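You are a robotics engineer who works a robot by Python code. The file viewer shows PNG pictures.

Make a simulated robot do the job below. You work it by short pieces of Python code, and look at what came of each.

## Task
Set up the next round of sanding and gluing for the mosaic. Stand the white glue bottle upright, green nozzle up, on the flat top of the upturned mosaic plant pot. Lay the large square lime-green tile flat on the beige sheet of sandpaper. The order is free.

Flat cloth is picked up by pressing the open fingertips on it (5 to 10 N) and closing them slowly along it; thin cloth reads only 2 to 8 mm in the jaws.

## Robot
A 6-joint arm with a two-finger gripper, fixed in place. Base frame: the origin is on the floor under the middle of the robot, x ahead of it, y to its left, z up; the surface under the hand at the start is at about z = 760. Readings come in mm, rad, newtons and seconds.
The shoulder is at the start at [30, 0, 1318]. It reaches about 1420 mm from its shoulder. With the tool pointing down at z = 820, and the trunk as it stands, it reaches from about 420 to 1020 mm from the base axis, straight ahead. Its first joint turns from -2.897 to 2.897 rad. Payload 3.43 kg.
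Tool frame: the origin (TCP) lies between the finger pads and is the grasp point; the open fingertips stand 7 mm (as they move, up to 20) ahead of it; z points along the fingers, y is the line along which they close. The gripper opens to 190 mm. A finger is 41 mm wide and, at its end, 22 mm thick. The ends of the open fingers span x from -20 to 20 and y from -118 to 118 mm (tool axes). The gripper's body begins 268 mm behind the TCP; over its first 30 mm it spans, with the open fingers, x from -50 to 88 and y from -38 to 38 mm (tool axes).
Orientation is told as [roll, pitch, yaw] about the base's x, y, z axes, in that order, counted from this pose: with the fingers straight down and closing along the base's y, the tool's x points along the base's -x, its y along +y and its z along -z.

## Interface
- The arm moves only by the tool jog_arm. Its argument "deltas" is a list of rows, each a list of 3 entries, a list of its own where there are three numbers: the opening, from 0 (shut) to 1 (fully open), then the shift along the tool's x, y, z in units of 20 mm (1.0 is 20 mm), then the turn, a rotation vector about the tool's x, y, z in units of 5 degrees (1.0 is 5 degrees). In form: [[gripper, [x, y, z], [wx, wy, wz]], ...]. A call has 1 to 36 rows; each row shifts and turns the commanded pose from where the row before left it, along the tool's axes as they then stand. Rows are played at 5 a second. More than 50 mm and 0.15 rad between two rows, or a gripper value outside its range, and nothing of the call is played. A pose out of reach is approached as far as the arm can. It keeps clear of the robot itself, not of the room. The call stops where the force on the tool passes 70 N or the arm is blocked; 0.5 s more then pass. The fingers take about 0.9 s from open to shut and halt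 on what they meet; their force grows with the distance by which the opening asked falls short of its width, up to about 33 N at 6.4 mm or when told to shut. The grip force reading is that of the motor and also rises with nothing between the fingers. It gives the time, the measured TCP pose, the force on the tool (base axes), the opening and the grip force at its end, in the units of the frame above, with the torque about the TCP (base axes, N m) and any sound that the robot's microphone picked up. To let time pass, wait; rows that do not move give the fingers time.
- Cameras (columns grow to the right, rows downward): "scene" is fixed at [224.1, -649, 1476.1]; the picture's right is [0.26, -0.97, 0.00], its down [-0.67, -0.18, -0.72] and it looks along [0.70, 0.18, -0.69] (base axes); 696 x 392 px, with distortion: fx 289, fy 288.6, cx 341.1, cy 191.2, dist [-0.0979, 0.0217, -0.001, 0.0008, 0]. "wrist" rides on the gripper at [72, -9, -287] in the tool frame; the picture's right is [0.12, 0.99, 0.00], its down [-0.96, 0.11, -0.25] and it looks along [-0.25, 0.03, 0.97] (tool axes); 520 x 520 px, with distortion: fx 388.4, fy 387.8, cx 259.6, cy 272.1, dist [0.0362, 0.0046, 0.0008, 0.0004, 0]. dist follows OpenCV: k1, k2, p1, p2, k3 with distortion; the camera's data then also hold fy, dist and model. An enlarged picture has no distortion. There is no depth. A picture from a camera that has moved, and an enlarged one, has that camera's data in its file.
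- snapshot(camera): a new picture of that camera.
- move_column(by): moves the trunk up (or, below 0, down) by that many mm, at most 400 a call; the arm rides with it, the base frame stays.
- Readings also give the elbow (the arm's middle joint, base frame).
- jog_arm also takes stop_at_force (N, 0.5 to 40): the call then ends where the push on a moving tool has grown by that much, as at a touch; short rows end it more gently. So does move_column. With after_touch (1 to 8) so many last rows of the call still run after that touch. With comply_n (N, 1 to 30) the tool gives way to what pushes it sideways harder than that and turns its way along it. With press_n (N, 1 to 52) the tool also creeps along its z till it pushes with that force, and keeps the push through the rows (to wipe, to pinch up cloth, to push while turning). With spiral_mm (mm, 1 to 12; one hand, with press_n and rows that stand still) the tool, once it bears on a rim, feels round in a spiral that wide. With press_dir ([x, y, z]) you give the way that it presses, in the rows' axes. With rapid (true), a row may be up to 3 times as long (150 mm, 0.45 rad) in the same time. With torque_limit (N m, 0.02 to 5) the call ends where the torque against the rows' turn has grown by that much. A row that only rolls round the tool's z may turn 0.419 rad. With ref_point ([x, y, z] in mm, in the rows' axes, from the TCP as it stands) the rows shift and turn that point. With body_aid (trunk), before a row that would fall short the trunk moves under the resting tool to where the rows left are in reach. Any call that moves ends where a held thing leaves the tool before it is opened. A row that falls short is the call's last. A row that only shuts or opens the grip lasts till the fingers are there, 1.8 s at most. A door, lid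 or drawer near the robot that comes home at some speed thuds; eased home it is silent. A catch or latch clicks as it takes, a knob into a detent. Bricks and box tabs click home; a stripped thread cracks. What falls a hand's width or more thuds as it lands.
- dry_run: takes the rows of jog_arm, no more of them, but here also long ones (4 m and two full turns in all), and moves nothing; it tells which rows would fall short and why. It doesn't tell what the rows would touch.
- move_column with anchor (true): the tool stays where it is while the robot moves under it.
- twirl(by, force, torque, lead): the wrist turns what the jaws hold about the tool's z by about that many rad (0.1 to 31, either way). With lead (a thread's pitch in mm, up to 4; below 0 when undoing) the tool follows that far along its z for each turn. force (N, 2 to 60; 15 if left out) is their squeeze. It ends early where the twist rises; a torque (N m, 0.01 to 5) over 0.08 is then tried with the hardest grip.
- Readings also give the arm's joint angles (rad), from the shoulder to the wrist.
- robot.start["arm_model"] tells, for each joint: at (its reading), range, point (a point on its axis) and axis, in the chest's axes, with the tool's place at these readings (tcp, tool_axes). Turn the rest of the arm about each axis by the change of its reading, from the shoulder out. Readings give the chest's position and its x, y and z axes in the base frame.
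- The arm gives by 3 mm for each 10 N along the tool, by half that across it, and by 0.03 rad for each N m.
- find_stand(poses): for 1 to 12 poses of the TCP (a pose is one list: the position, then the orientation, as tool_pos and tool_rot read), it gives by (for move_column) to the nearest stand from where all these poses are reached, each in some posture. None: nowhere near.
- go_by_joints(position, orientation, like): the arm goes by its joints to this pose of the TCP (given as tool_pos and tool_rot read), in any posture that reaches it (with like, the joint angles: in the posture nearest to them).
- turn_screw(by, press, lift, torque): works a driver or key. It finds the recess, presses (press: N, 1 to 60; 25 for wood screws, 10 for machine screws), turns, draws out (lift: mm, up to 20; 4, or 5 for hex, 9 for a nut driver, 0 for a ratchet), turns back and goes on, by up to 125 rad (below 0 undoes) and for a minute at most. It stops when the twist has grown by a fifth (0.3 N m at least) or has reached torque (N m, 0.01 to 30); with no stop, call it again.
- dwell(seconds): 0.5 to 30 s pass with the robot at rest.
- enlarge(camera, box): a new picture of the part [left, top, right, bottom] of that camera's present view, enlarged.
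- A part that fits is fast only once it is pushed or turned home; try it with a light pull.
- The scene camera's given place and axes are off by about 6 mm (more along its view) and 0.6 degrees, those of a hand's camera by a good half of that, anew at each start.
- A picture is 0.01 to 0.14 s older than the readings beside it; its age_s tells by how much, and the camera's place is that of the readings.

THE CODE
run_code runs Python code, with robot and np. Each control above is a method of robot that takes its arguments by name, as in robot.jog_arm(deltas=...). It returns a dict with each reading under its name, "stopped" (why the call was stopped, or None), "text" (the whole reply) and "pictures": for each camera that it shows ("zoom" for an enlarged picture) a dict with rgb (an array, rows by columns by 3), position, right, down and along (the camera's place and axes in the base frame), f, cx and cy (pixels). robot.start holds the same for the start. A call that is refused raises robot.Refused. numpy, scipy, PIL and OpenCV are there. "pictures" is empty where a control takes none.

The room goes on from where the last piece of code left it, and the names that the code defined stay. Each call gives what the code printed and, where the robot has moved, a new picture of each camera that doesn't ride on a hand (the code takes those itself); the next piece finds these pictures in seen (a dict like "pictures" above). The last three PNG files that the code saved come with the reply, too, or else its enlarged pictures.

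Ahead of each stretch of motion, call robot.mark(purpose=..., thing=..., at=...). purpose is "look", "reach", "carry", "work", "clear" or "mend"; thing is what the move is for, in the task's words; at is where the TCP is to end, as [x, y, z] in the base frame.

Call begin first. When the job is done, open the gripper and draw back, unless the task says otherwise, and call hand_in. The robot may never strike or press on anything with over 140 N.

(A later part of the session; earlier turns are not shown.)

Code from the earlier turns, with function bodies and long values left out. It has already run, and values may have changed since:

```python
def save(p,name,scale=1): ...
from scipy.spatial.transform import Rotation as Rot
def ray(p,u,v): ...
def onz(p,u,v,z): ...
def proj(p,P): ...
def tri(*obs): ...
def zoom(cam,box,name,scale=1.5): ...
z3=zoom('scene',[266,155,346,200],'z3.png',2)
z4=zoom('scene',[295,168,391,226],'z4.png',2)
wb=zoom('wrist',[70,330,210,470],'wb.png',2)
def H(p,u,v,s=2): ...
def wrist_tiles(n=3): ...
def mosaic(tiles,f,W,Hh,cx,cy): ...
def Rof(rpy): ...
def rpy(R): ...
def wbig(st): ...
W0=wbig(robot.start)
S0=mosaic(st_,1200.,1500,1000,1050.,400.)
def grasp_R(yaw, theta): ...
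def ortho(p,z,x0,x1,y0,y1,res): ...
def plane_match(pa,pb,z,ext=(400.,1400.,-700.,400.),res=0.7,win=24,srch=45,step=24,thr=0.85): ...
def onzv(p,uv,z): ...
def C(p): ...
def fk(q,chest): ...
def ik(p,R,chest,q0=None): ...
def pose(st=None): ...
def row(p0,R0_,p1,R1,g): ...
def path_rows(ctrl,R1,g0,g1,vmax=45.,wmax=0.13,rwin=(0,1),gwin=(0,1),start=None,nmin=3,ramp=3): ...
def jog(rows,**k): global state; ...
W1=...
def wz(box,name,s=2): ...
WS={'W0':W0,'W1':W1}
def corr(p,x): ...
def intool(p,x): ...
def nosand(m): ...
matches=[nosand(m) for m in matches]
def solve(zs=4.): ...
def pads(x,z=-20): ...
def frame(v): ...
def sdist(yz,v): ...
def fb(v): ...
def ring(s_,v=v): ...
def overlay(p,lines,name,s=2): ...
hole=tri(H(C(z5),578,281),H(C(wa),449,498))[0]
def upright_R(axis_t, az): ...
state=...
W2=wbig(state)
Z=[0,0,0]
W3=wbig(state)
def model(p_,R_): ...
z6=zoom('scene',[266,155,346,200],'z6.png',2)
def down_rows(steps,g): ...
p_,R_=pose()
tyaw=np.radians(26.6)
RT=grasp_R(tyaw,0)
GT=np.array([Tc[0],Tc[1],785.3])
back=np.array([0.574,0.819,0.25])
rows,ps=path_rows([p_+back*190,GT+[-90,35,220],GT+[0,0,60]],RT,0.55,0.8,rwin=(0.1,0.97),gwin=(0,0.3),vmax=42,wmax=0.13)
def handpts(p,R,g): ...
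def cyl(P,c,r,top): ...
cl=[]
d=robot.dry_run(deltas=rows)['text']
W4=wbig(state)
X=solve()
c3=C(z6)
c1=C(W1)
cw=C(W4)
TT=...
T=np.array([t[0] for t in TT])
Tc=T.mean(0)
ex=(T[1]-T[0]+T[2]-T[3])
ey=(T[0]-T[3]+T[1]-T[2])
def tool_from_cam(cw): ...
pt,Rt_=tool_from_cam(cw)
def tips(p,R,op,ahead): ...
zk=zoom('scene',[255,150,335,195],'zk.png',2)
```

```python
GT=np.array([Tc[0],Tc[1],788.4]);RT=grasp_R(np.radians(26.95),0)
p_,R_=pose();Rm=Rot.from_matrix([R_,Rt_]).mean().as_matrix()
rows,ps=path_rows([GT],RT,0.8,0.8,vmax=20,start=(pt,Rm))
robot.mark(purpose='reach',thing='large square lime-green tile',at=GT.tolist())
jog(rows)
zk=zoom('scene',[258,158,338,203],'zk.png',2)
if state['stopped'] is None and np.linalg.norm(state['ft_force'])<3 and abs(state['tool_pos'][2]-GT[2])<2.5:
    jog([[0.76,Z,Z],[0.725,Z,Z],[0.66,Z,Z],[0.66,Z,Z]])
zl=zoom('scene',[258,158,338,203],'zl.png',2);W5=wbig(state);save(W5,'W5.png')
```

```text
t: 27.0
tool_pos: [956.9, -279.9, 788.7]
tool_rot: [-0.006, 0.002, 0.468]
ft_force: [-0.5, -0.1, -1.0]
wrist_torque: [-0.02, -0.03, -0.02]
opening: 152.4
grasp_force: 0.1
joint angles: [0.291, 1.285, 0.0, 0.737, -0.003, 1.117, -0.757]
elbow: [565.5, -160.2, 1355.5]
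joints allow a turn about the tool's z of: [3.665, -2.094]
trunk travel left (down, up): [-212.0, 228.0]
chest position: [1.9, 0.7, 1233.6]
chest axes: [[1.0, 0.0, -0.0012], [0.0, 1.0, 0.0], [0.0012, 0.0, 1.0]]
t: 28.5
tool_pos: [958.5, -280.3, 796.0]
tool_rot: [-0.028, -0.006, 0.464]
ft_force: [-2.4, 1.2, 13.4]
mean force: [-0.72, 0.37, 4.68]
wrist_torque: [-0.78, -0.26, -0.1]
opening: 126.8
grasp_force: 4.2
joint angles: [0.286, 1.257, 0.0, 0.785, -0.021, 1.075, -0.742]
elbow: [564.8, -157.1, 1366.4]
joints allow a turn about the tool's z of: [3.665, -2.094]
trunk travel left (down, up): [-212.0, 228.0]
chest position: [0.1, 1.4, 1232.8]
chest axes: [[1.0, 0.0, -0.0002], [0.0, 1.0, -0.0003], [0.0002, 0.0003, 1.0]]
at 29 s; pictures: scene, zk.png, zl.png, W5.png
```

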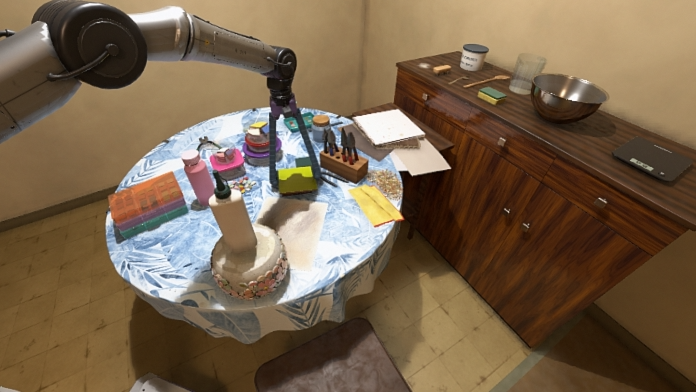

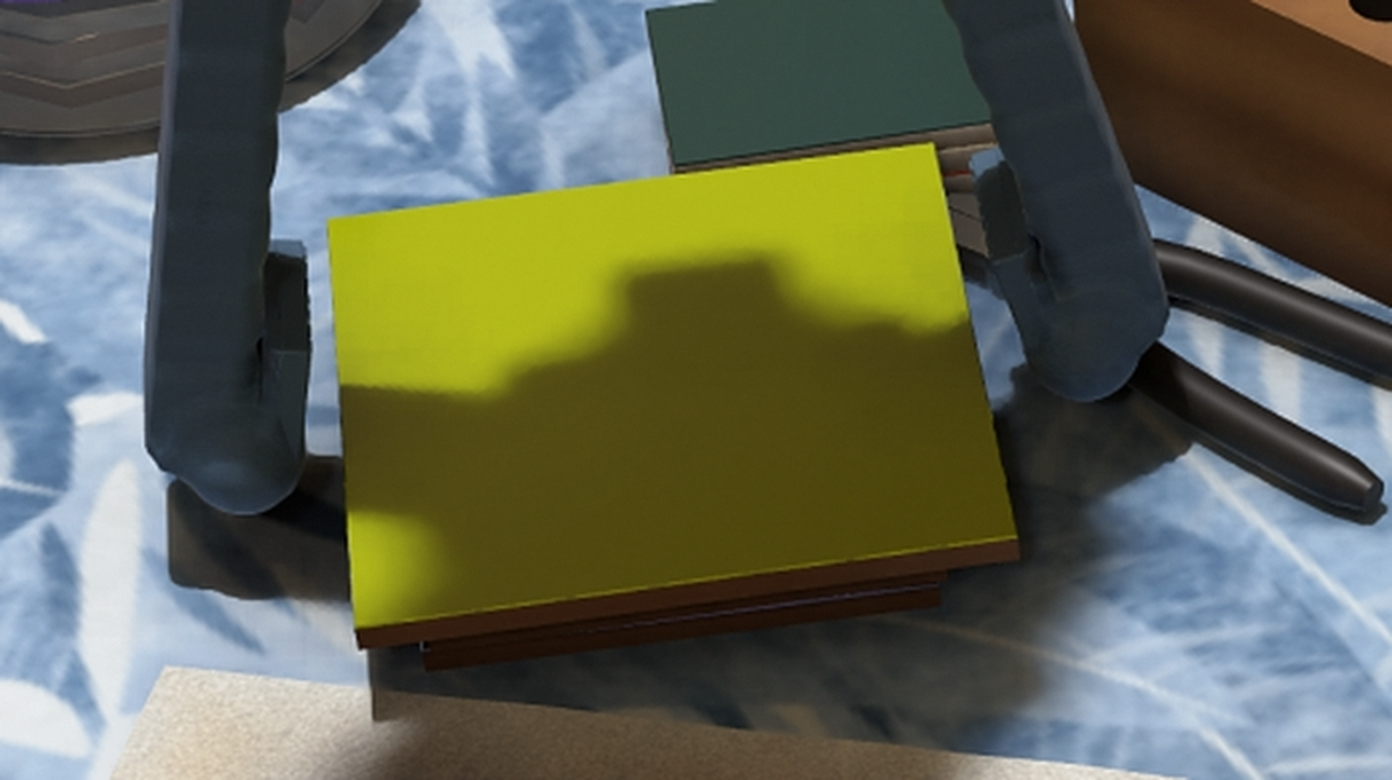

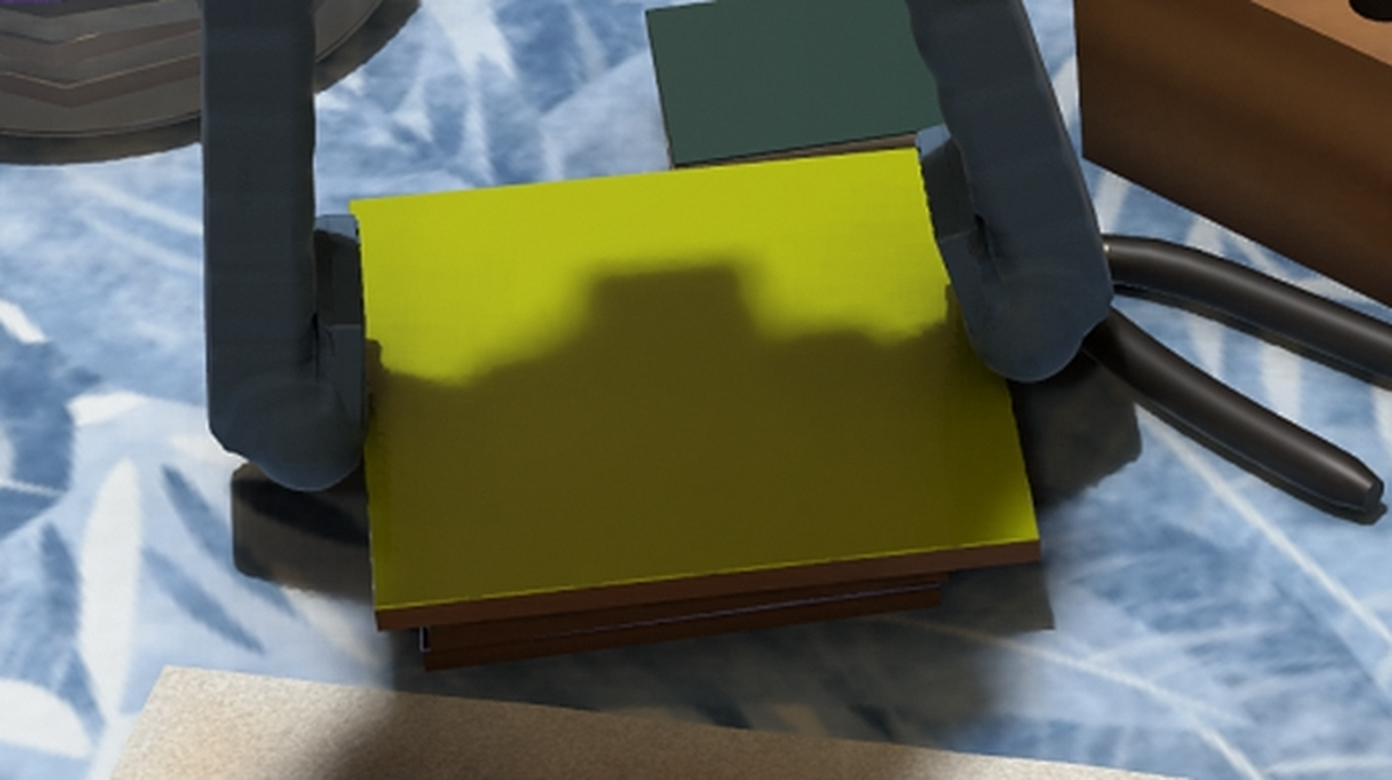

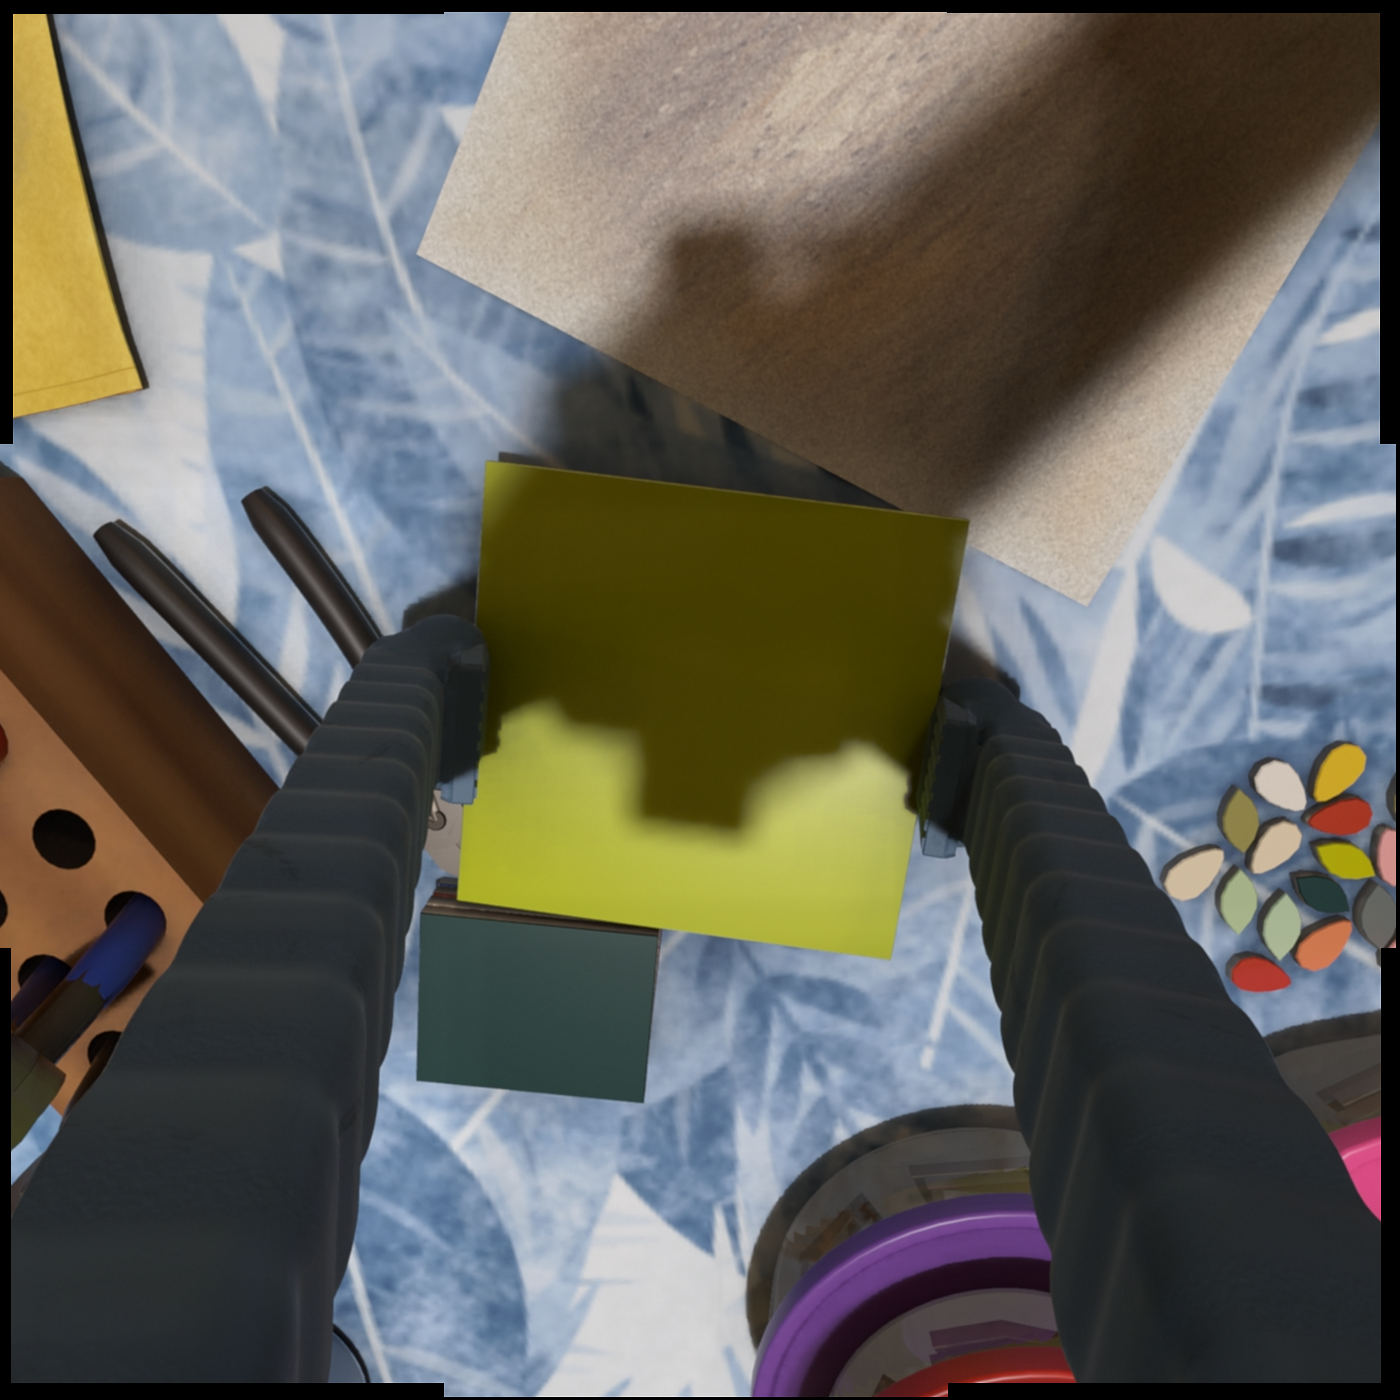

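```python
robot.mark(purpose='mend',thing='large square lime-green tile',at=[956.,-283.,782.5])
jog([[0.70,Z,Z],[0.735,Z,Z],[0.77,Z,Z],[0.79,Z,Z]])
zl=zoom('scene',[258,158,338,203],'zl.png',2);W6=wbig(state);save(W6,'W6.png')
wm=wz([110,190,220,300],'wm.png')
```

```text
t: 30.8
tool_pos: [959.3, -280.8, 798.5]
tool_rot: [-0.037, -0.007, 0.465]
ft_force: [-0.4, 0.0, 0.1]
mean force: [0.02, -0.01, 0.35]
wrist_torque: [0.0, -0.02, 0.01]
opening: 150.2
grasp_force: 0.0
joint angles: [0.284, 1.246, 0.0, 0.803, -0.026, 1.061, -0.737]
elbow: [560.3, -156.1, 1371.1]
joints allow a turn about the tool's z of: [3.665, -2.094]
trunk travel left (down, up): [-212.0, 228.0]
chest position: [2.5, -0.7, 1234.3]
chest axes: [[1.0, 0.0, -0.0011], [0.0, 1.0, 0.0001], [0.0011, -0.0001, 1.0]]
at 31 s; pictures: scene, zl.png, W6.png, wm.png
```

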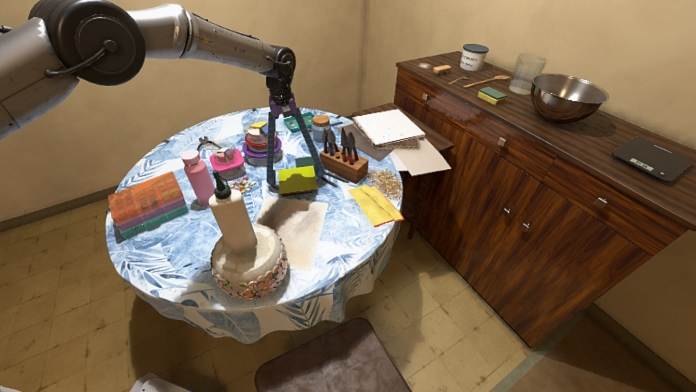

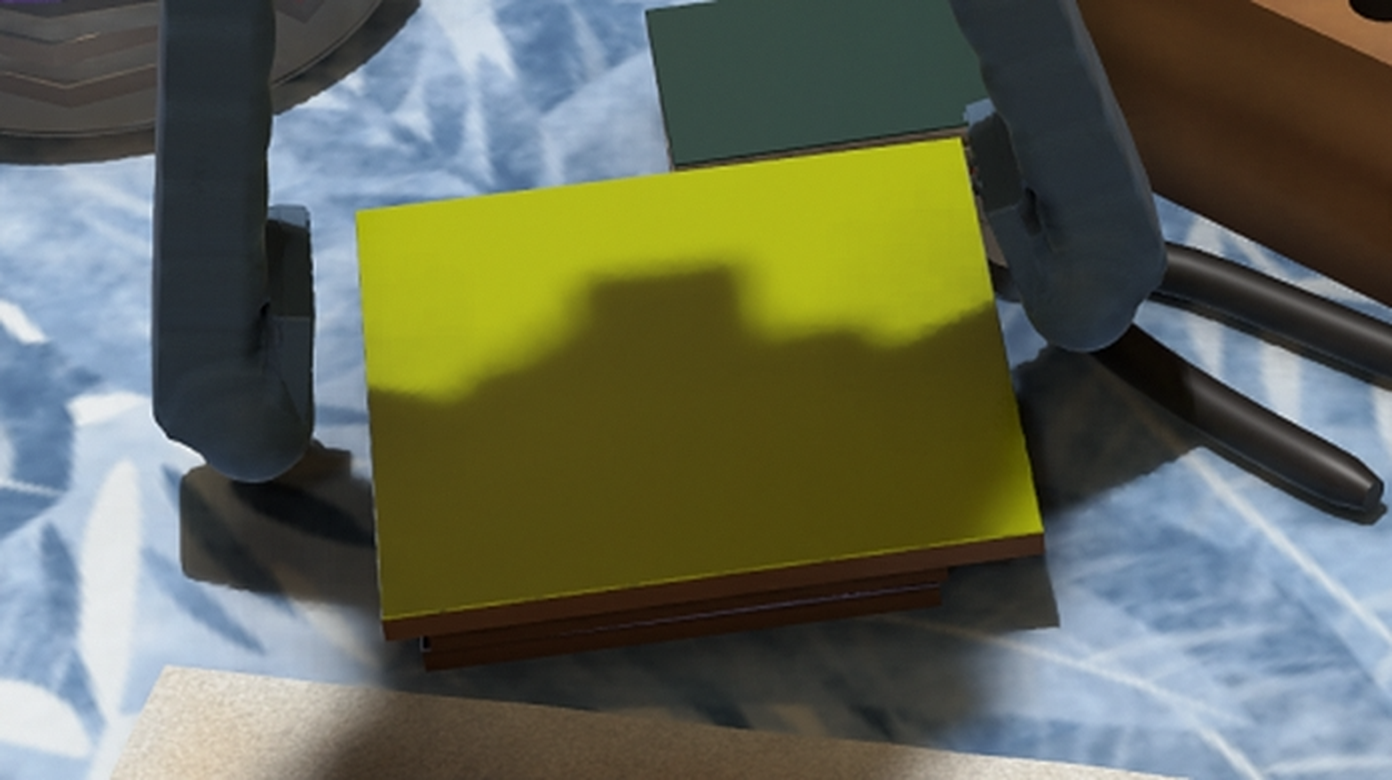

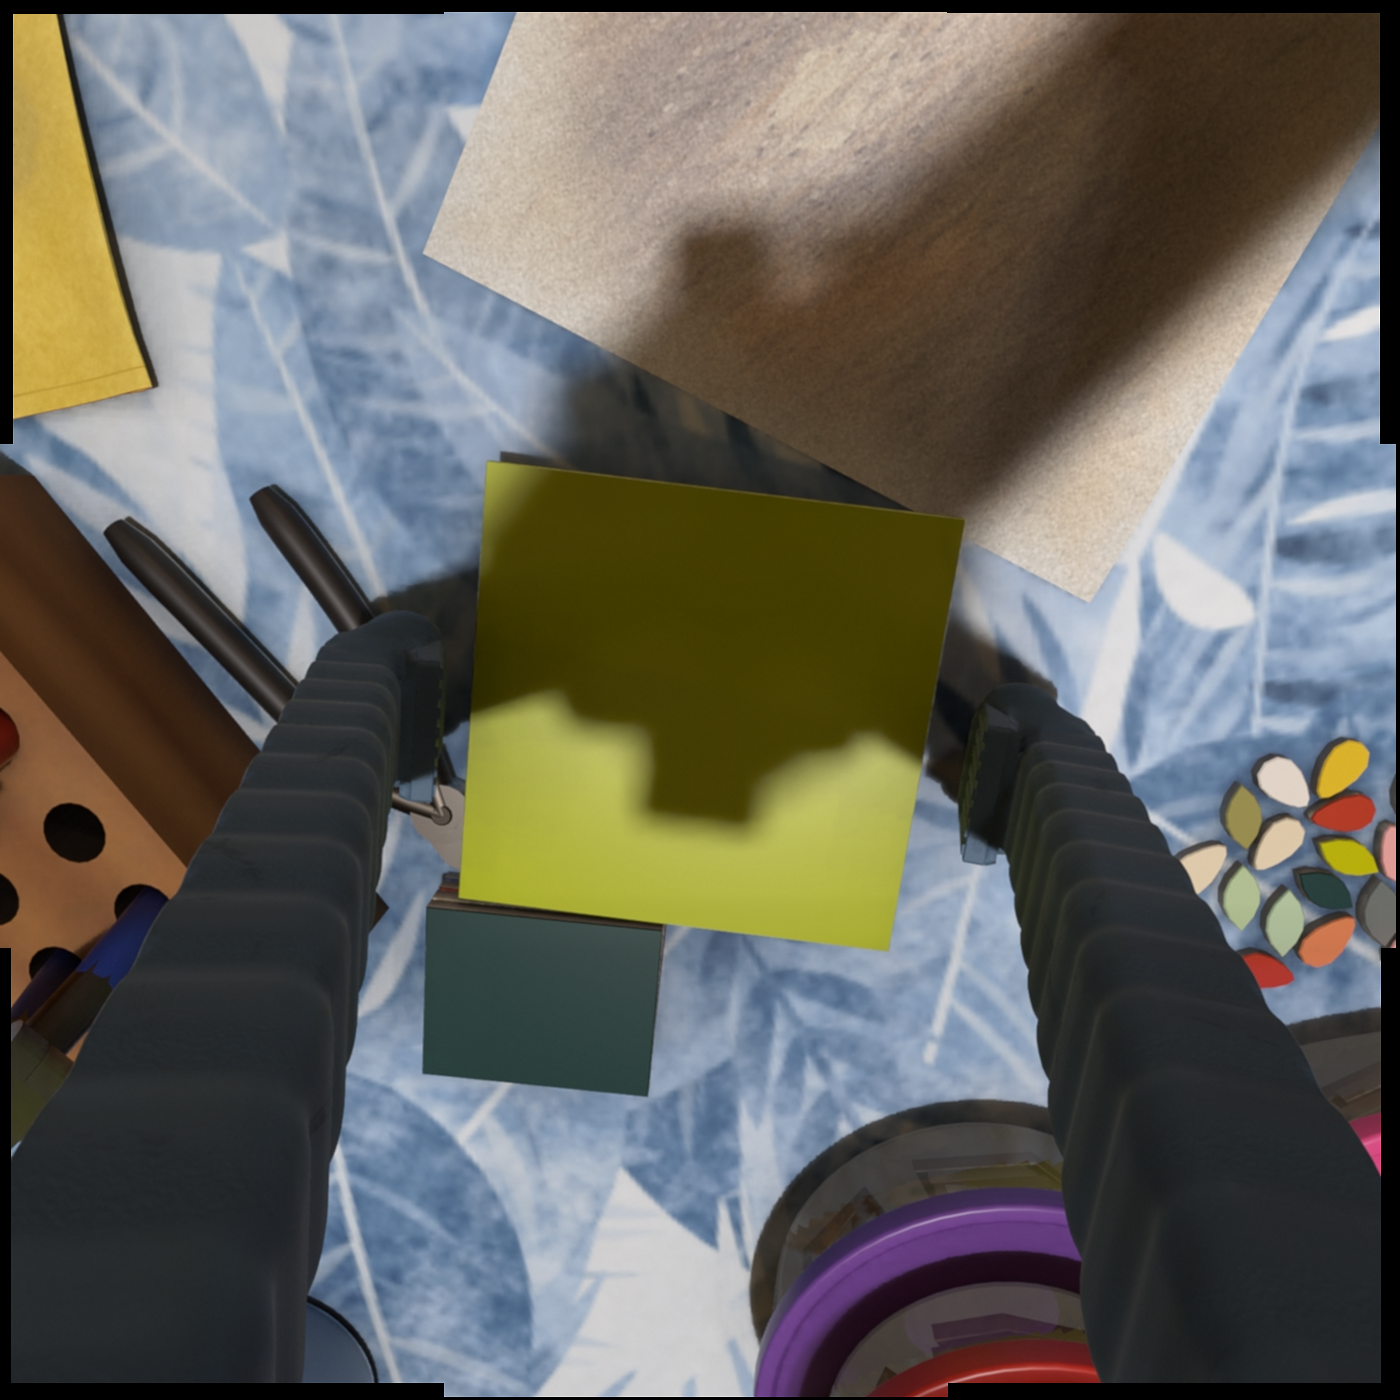

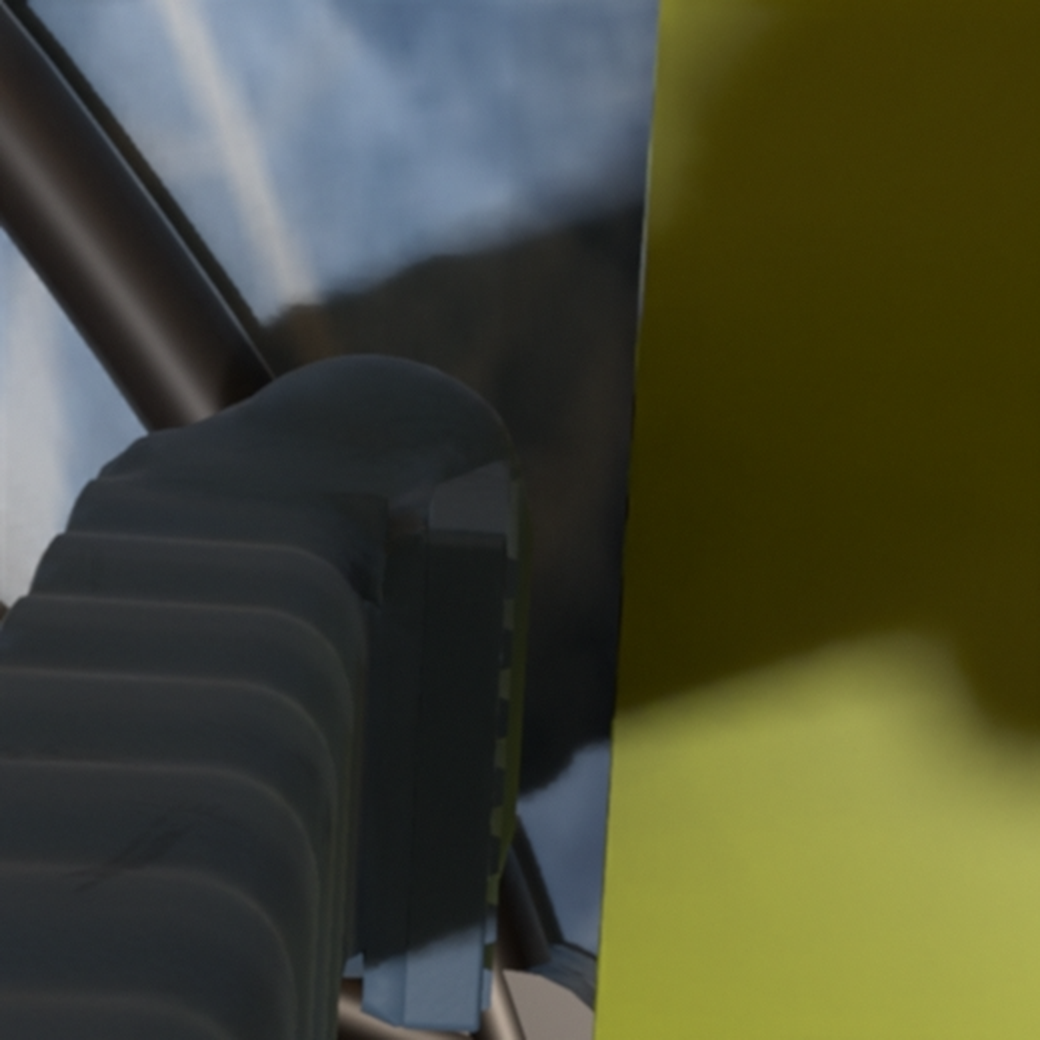

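```python
W6['id']='W6';WS['W6']=W6
for A_ in (S0,W4):
    m=nosand((A_,W6,*plane_match(C(A_),C(W6),X[12],srch=14,step=16,thr=0.8)));print(len(m[2]));matches.append(m)
X=solve();c6=C(W6);cl_=C(zl)
TT=[tri(H(cl_,*s_),(c6,*w_)) for s_,w_ in (((384,621),(965,519)),((356,212),(889,951)),((963,137),(459,897)),((1042,533),(486,461)))]
print(TT);T=np.array([t[0] for t in TT]);Tc=T.mean(0)
ex=(T[1]-T[0]+T[2]-T[3]);ey=(T[0]-T[3]+T[1]-T[2]);print(Tc,np.linalg.norm(ex)/2,np.linalg.norm(ey)/2,np.degrees(np.arctan2(ex[1],ex[0])),np.degrees(np.arctan2(ey[1],ey[0])))
tyaw=(np.arctan2(ex[1],ex[0])+np.arctan2(ey[1],ey[0])-np.pi/2)/2;Rz=Rot.from_euler('z',tyaw).as_matrix()
pt,Rt_=tool_from_cam(c6);print(pt,rpy(Rt_))
print('handle (scene)',[((onz(*H(C(z6),u,v_),766.5)-Tc)@Rz).round() for u,v_ in ((915,335),(955,378),(1010,418),(1100,478))])
print('handle (wrist)',[((onz(C(W4),u,v_,766.5)-Tc)@Rz).round() for u,v_ in ((345,545),(385,600),(449,712))])
overlay(cl_,tips(pt,Rt_,150.2,12.5),'o1.png')
```

```text
132
198
[  0.95  -4.16   6.48   0.13  -0.74   0.48   1.26  -2.03   0.25   0.12   0.07   0.16 760.39   0.07  -0.35   0.38  -0.08   0.05  -0.06  -0.12   1.11   0.13
   0.08  -0.09   0.03   1.78  -0.86  -1.05   0.     0.06   0.02  -0.41  -0.42  -0.1    0.03  -0.02   0.03   0.24   0.2    0.05  -0.03  -0.02   0.04  -1.2
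   0.51   0.27   0.08   0.04  -0.02] 
 sd [1.29 1.35 1.14 0.02 0.02 0.08 0.75 0.63 0.87 0.05 0.05 0.08 0.87 0.6  0.61 0.56 0.06 0.05 0.05 0.48 0.57 0.45 0.05 0.05 0.05 0.59 0.52 0.42 0.07 0.05 0.05
 0.49 0.53 0.45 0.06 0.05 0.05 0.64 0.61 0.64 0.08 0.08 0.07 0.59 0.51 0.44 0.07 0.05 0.05] cost 101.1 [0.23, 0.25, 0.18, 0.14, 0.12, 0.26, 0.25, 0.12, 0.17, 0.15]
[(array([ 871.2, -254.1,  784.4]), [0.3, 0.3]), (array([ 990.4, -194.2,  785.4]), [0.4, 0.4]), (array([1051.5, -315.6,  785.1]), [0.5, 0.5]), (array([ 932. , -375.3,  784.3]), [0.1, 0.1])]
[ 961.275 -284.8    784.8  ] 133.49633890110988 135.75209943127953 26.613037580860706 116.67830244684302
[ 960.01580265 -281.33870656  798.64690286] [-0.03698675 -0.00714099  0.4638294 ]
handle (scene) [array([ 34., -83., -18.]), array([ 17., -90., -18.]), array([   2., -100.,  -18.]), array([ -22., -116.,  -18.])]
handle (wrist) [array([ -32., -125.,  -18.]), array([ -15., -111.,  -18.]), array([ 23., -86., -18.])]
at 31 s; pictures: o1.png
```

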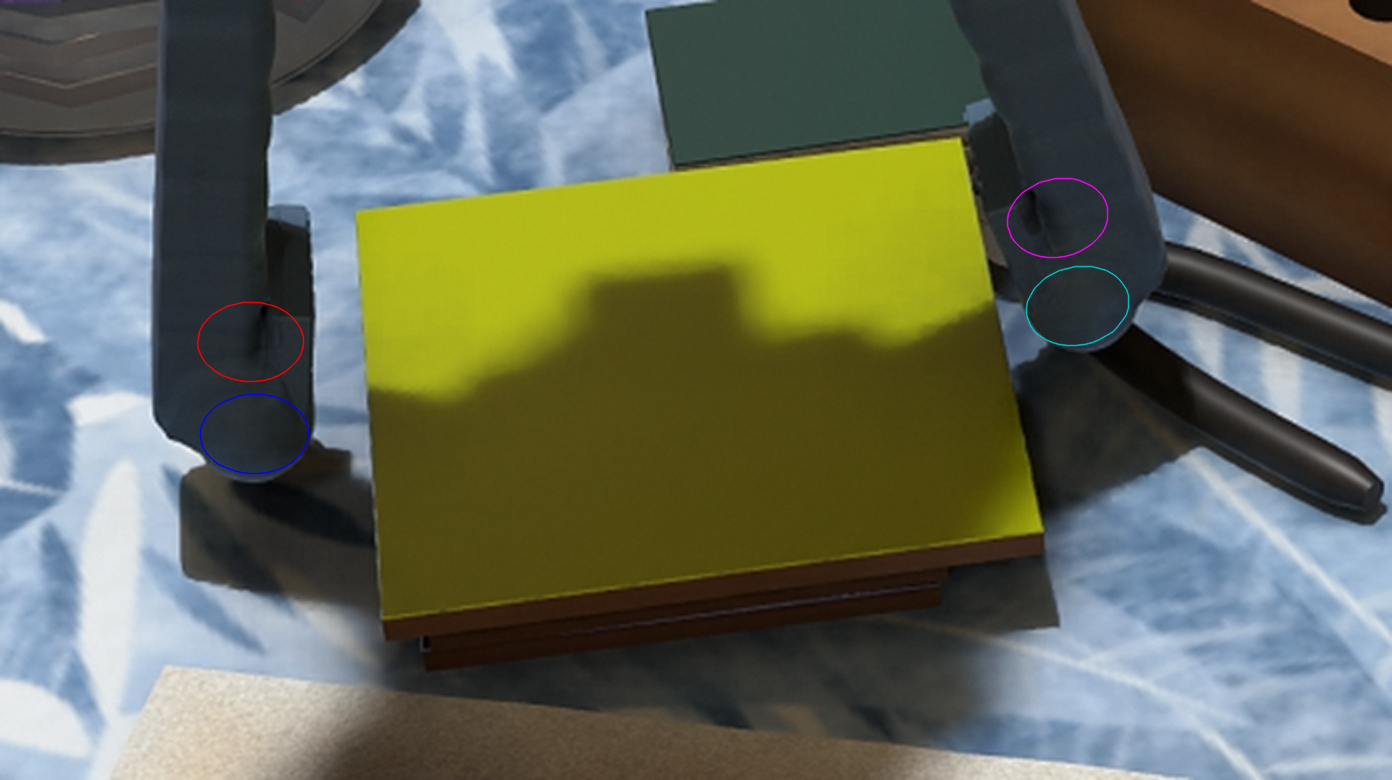

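```python
GT=Tc+Rz@[-7,0.3,0];GT[2]=781.8;RT=grasp_R(tyaw,0)
p_,R_=pose();Rm=Rot.from_matrix([R_,Rt_]).mean().as_matrix()
rows,ps=path_rows([GT+[0,0,11],GT],RT,0.79,0.765,vmax=8,start=((pt*2+p_)/3,Rm),ramp=2)
for i,r in enumerate(rows): r[0]=0.79 if i<2 else 0.765
robot.mark(purpose='mend',thing='large square lime-green tile',at=GT.tolist())
jog(rows,stop_at_force=4)
zk=zoom('scene',[258,158,338,203],'zk.png',2);W7=wbig(state);save(W7,'W7.png')
print(GT,tool_from_cam(C(W7))[0])
```

```text
t: 32.3
tool_pos: [954.0, -285.2, 776.5]
tool_rot: [0.022, 0.004, 0.472]
ft_force: [-0.5, 0.1, 0.5]
wrist_torque: [0.0, -0.01, -0.05]
opening: 144.8
grasp_force: 0.0
joint angles: [0.305, 1.319, 0.0, 0.681, 0.014, 1.157, -0.78]
elbow: [568.4, -167.6, 1332.2]
joints allow a turn about the tool's z of: [3.665, -2.094]
trunk travel left (down, up): [-212.0, 228.0]
chest position: [2.7, -0.7, 1234.2]
chest axes: [[1.0, 0.0, -0.0013], [0.0, 1.0, 0.0001], [0.0013, -0.0001, 1.0]]
stopped in row 4: the force on the tool changed by as much as was asked; the commanded pose now lies on the row's line, as far along as the tool got
[ 954.88387917 -287.67116257  781.8       ] [ 954.00080035 -284.75424365  776.20464638]
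at 32 s; pictures: scene, zk.png, W7.png
```

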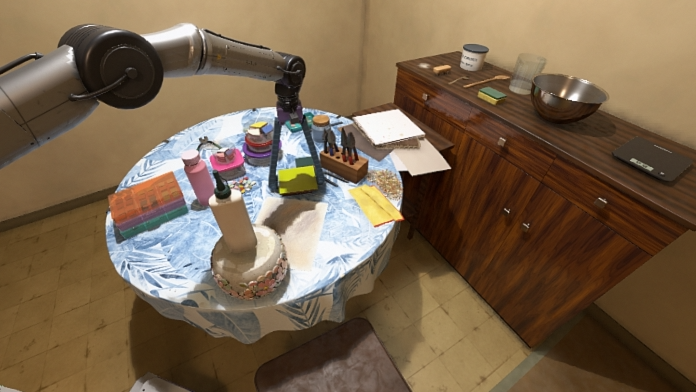

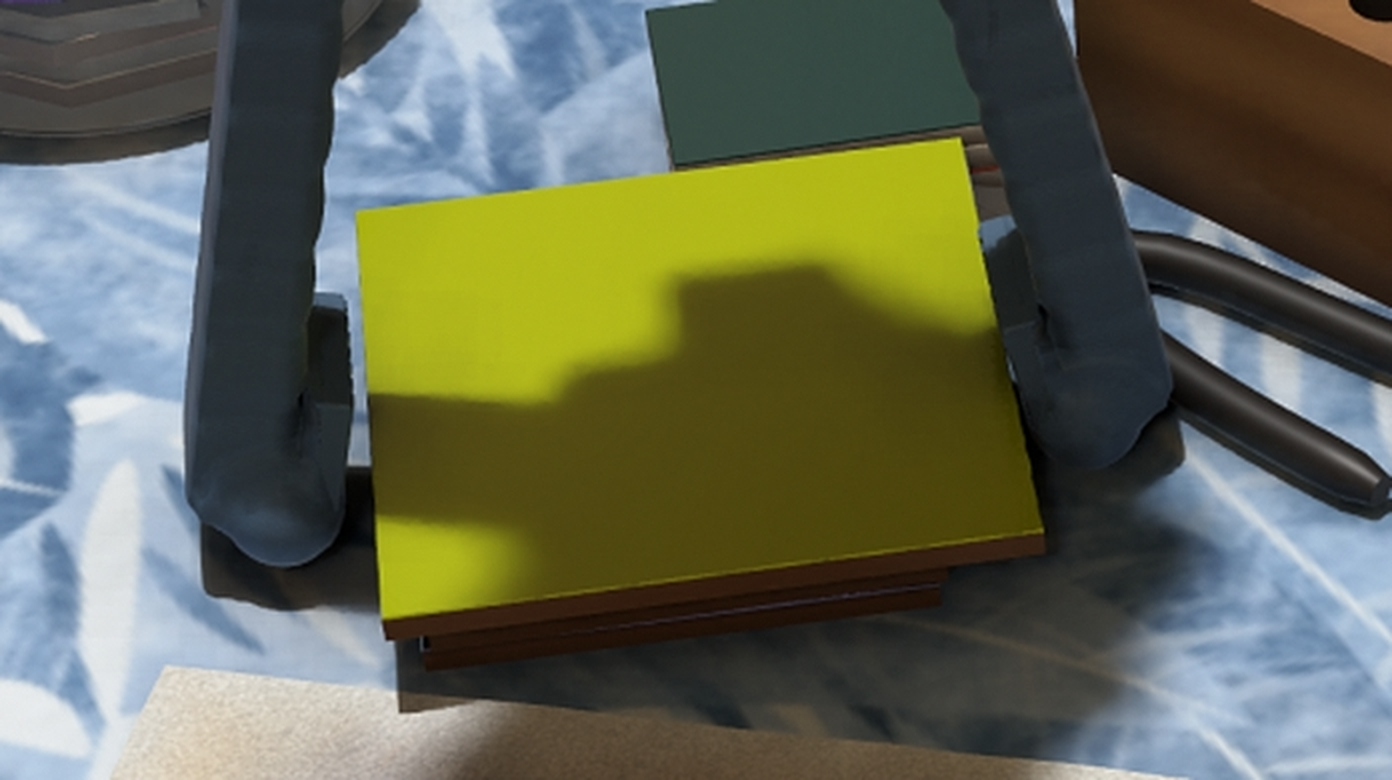

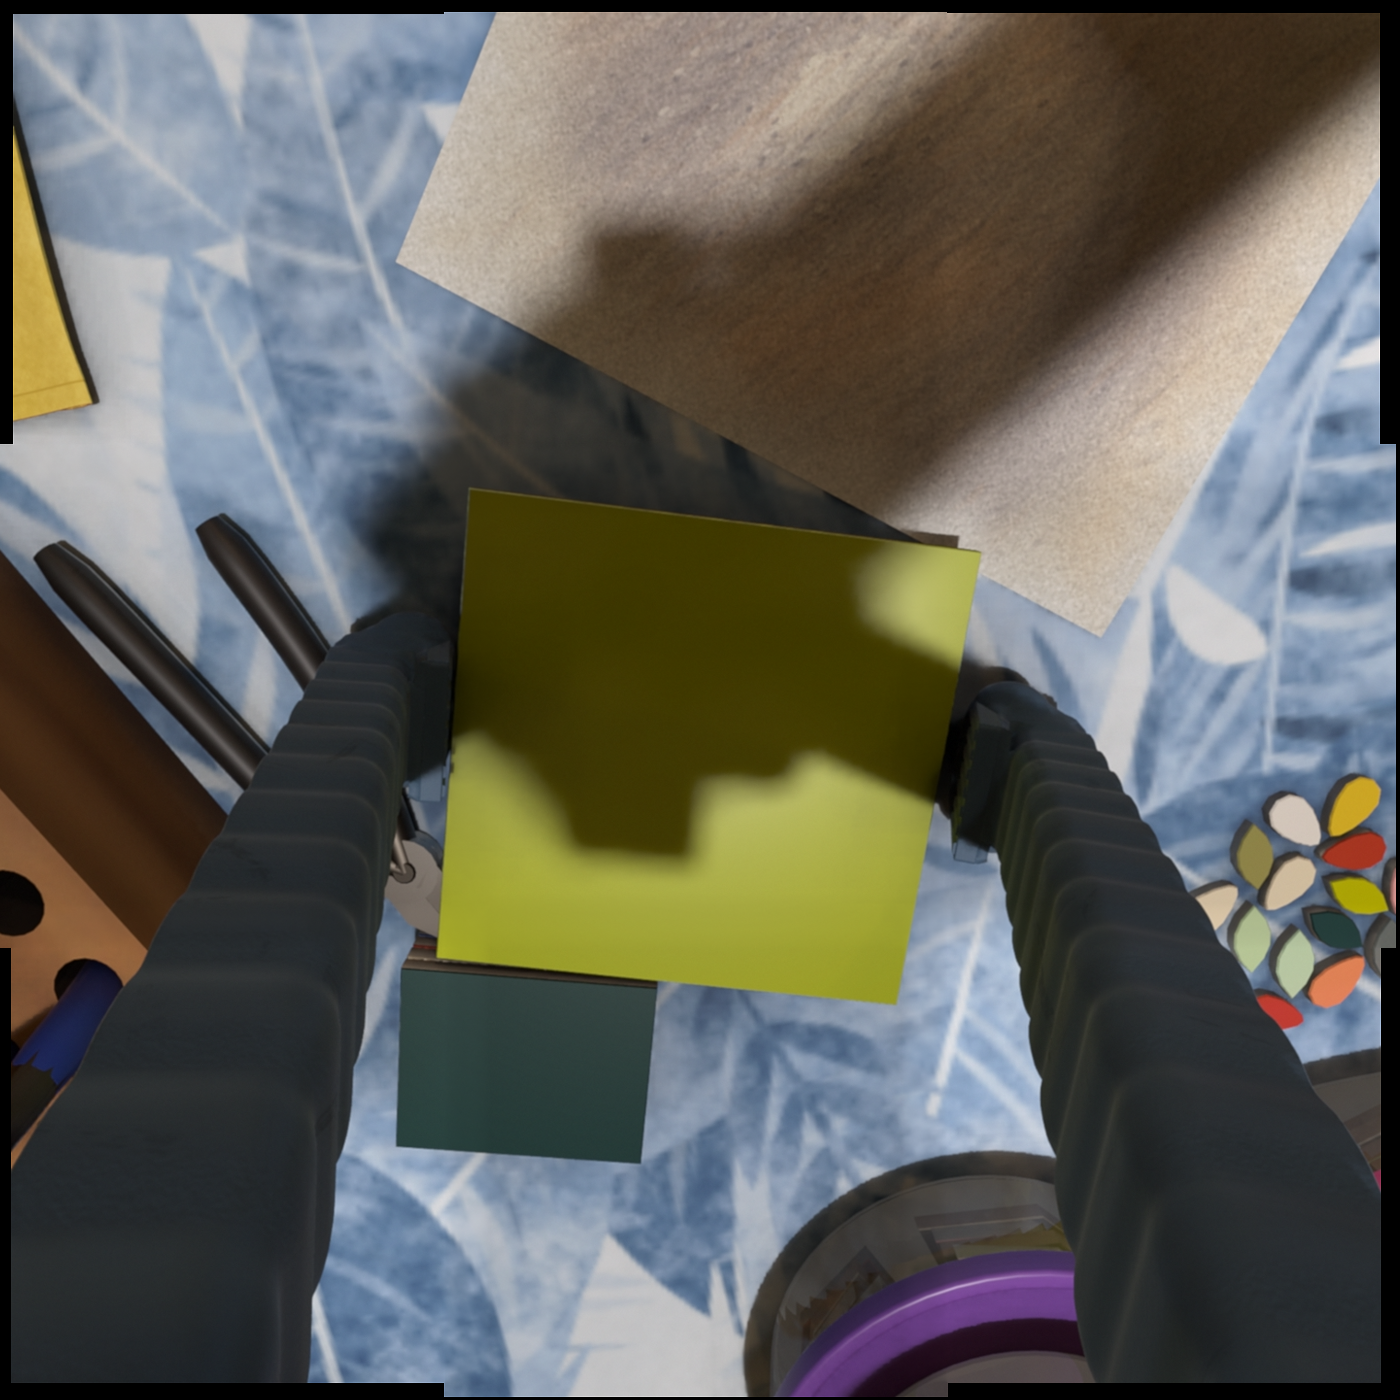

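```python
p_,R_=pose();pt,Rt_=tool_from_cam(C(W7));Rm=Rot.from_matrix([R_,Rt_]).mean().as_matrix()
rows,ps=path_rows([GT],RT,0.765,0.765,vmax=8,start=((pt+p_)/2,Rm),ramp=1,nmin=2)
jog(rows)
p_,R_=pose();e=(p_-GT)@Rz;print(e,rpy(R_))
if abs(e[2])<2 and abs(e[1])<2.5 and abs(rpy(R_)[0])<0.015:
    jog([[0.73,Z,Z],[0.695,Z,Z],[0.695,Z,Z]])
zk=zoom('scene',[258,158,338,203],'zk.png',2);W7=wbig(state);save(W7,'W7.png')
print(GT,tool_from_cam(C(W7))[0])
```

```text
t: 33.1
tool_pos: [954.6, -287.8, 782.6]
tool_rot: [0.008, -0.007, 0.463]
ft_force: [-0.1, 0.1, 0.4]
wrist_torque: [-0.02, 0.01, 0.0]
opening: 144.8
grasp_force: 0.1
joint angles: [0.307, 1.295, 0.0, 0.726, 0.01, 1.121, -0.771]
elbow: [562.9, -167.8, 1345.9]
joints allow a turn about the tool's z of: [3.665, -2.094]
trunk travel left (down, up): [-212.0, 228.0]
chest position: [2.6, -0.6, 1234.3]
chest axes: [[1.0, 0.0, -0.0012], [0.0, 1.0, 0.0], [0.0012, 0.0, 1.0]]
[-0.3115103   0.01215725  0.8       ] [ 0.008 -0.007  0.463]
t: 34.3
tool_pos: [954.3, -287.5, 782.7]
tool_rot: [0.008, -0.005, 0.463]
ft_force: [0.4, 0.9, 0.2]
mean force: [-0.04, 0.13, 0.27]
wrist_torque: [0.06, -0.02, -0.02]
opening: 136.0
grasp_force: 15.7
joint angles: [0.305, 1.295, 0.0, 0.726, 0.009, 1.122, -0.771]
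elbow: [562.9, -167.8, 1345.9]
joints allow a turn about the tool's z of: [3.665, -2.094]
trunk travel left (down, up): [-212.0, 228.0]
chest position: [2.7, -0.6, 1234.3]
chest axes: [[1.0, 0.0, -0.0013], [0.0, 1.0, 0.0], [0.0013, 0.0, 1.0]]
[ 954.88387917 -287.67116257  781.8       ] [ 953.41616459 -288.50088952  781.84468509]
at 34 s; pictures: scene, zk.png, W7.png
```

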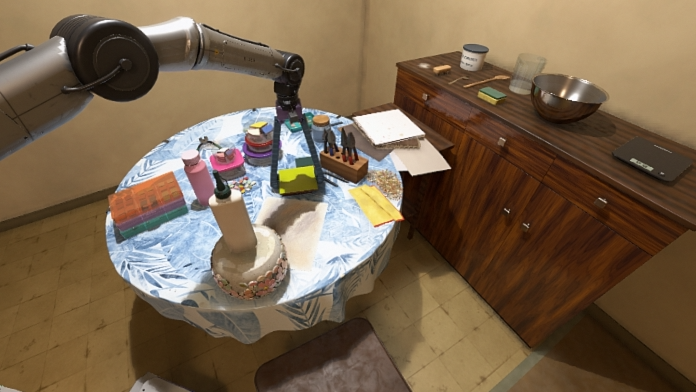

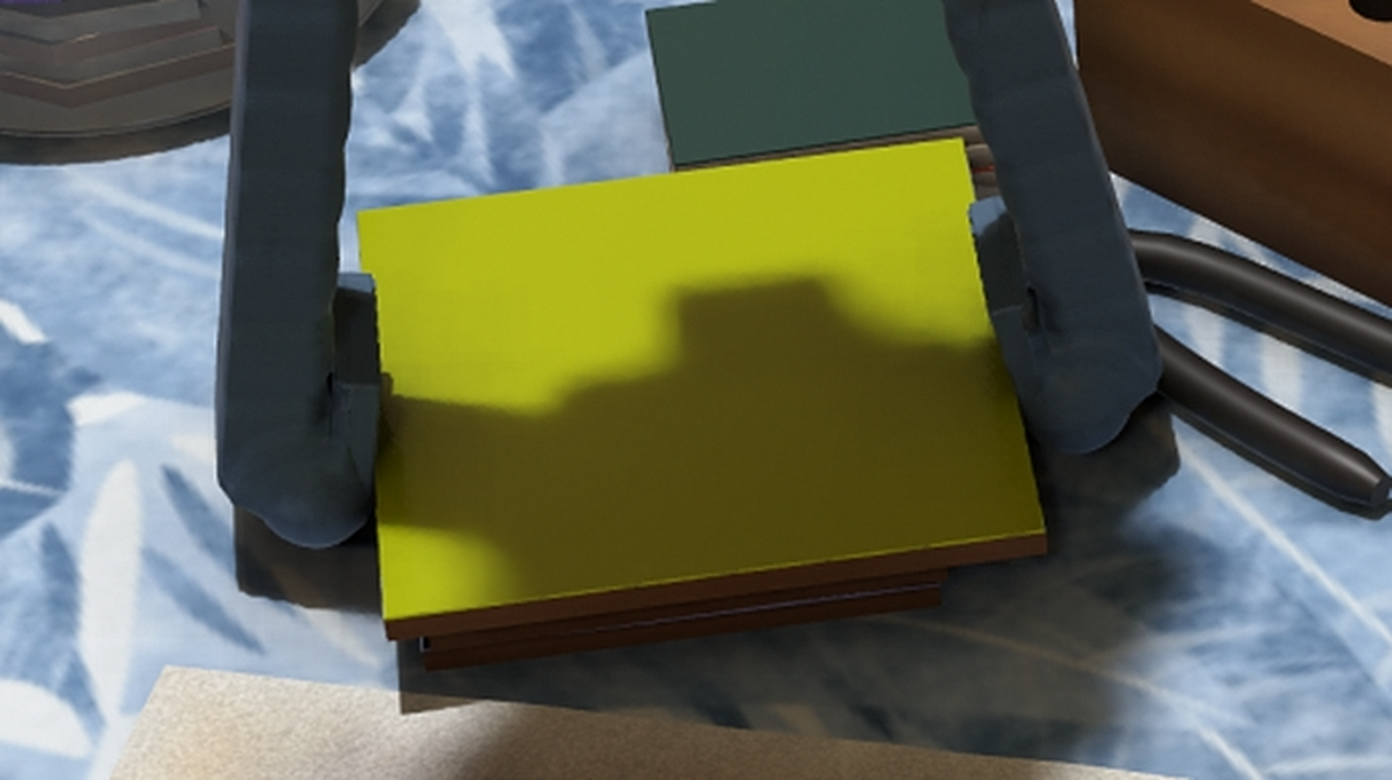

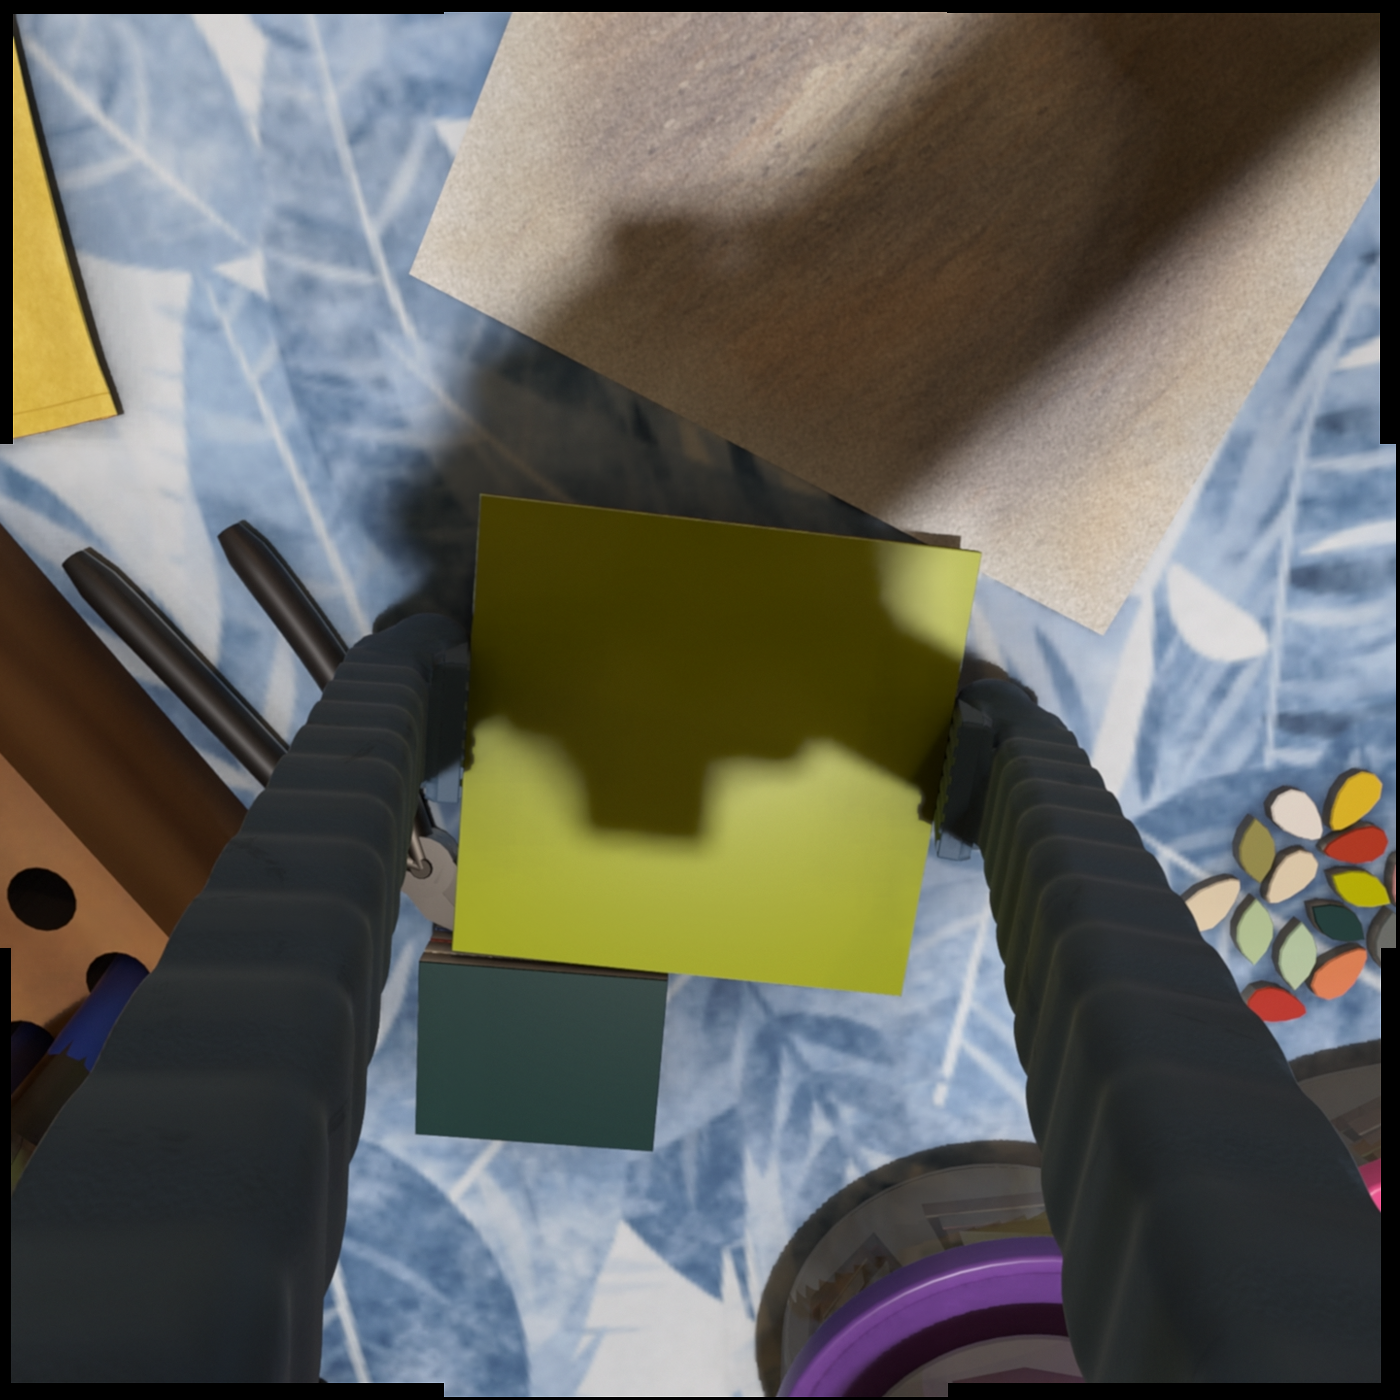

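```python
cw=C(W4)
s1=tri(H(C(z3),27,717),(cw,1029,588))[0];s2=tri(H(C(z4),502,474),(cw,451,283))[0];print(s1,s2)
syaw=np.arctan2(*(s1-s2)[[1,0]])-np.pi/2;Rs=Rot.from_euler('z',syaw).as_matrix()
Tt=(s1+s2)/2+Rs@[-92,-2,0];print(np.degrees(syaw),Tt)
PT_=Tt+Rs@[-7.5,0,0];PT_[2]=776.
sq=np.array([[-67,-68,0],[67,-68,0],[67,68,0],[-67,68,0],[-67,-68,0]])@Rs.T+Tt
t=np.linspace(0,2*np.pi,80);overlay(C(S0),[sq,np.c_[hole[0]+112*np.cos(t),hole[1]+112*np.sin(t),t*0+800]],'o1.png',1)
p_,R_=pose()
rows,ps=path_rows([p_+[0,0,18],p_+[-8,-3,26]],R_,0.695,0.695,vmax=12)
robot.mark(purpose='carry',thing='large square lime-green tile',at=PT_.tolist())
jog(rows)
zk=zoom('scene',[250,150,346,204],'zk.png',2);W8=wbig(state);save(W8,'W8.png')
```

```text
[ 868.7 -202.1  760.8] [ 894.7 -425.4  759.9]
6.641345744577642 [ 790.54866783 -326.37674323  760.35      ]
t: 35.8
tool_pos: [945.9, -291.0, 808.4]
tool_rot: [0.008, -0.005, 0.463]
ft_force: [-0.3, 0.1, 0.2]
wrist_torque: [0.03, 0.0, -0.01]
opening: 135.5
grasp_force: 0.2
joint angles: [0.312, 1.243, 0.0, 0.785, 0.009, 1.114, -0.777]
elbow: [556.2, -169.4, 1376.4]
joints allow a turn about the tool's z of: [3.665, -2.094]
trunk travel left (down, up): [-212.0, 228.0]
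chest position: [2.8, -0.7, 1234.3]
chest axes: [[1.0, 0.0, -0.0013], [0.0, 1.0, 0.0], [0.0013, 0.0, 1.0]]
at 36 s; pictures: scene, o1.png, zk.png, W8.png
```

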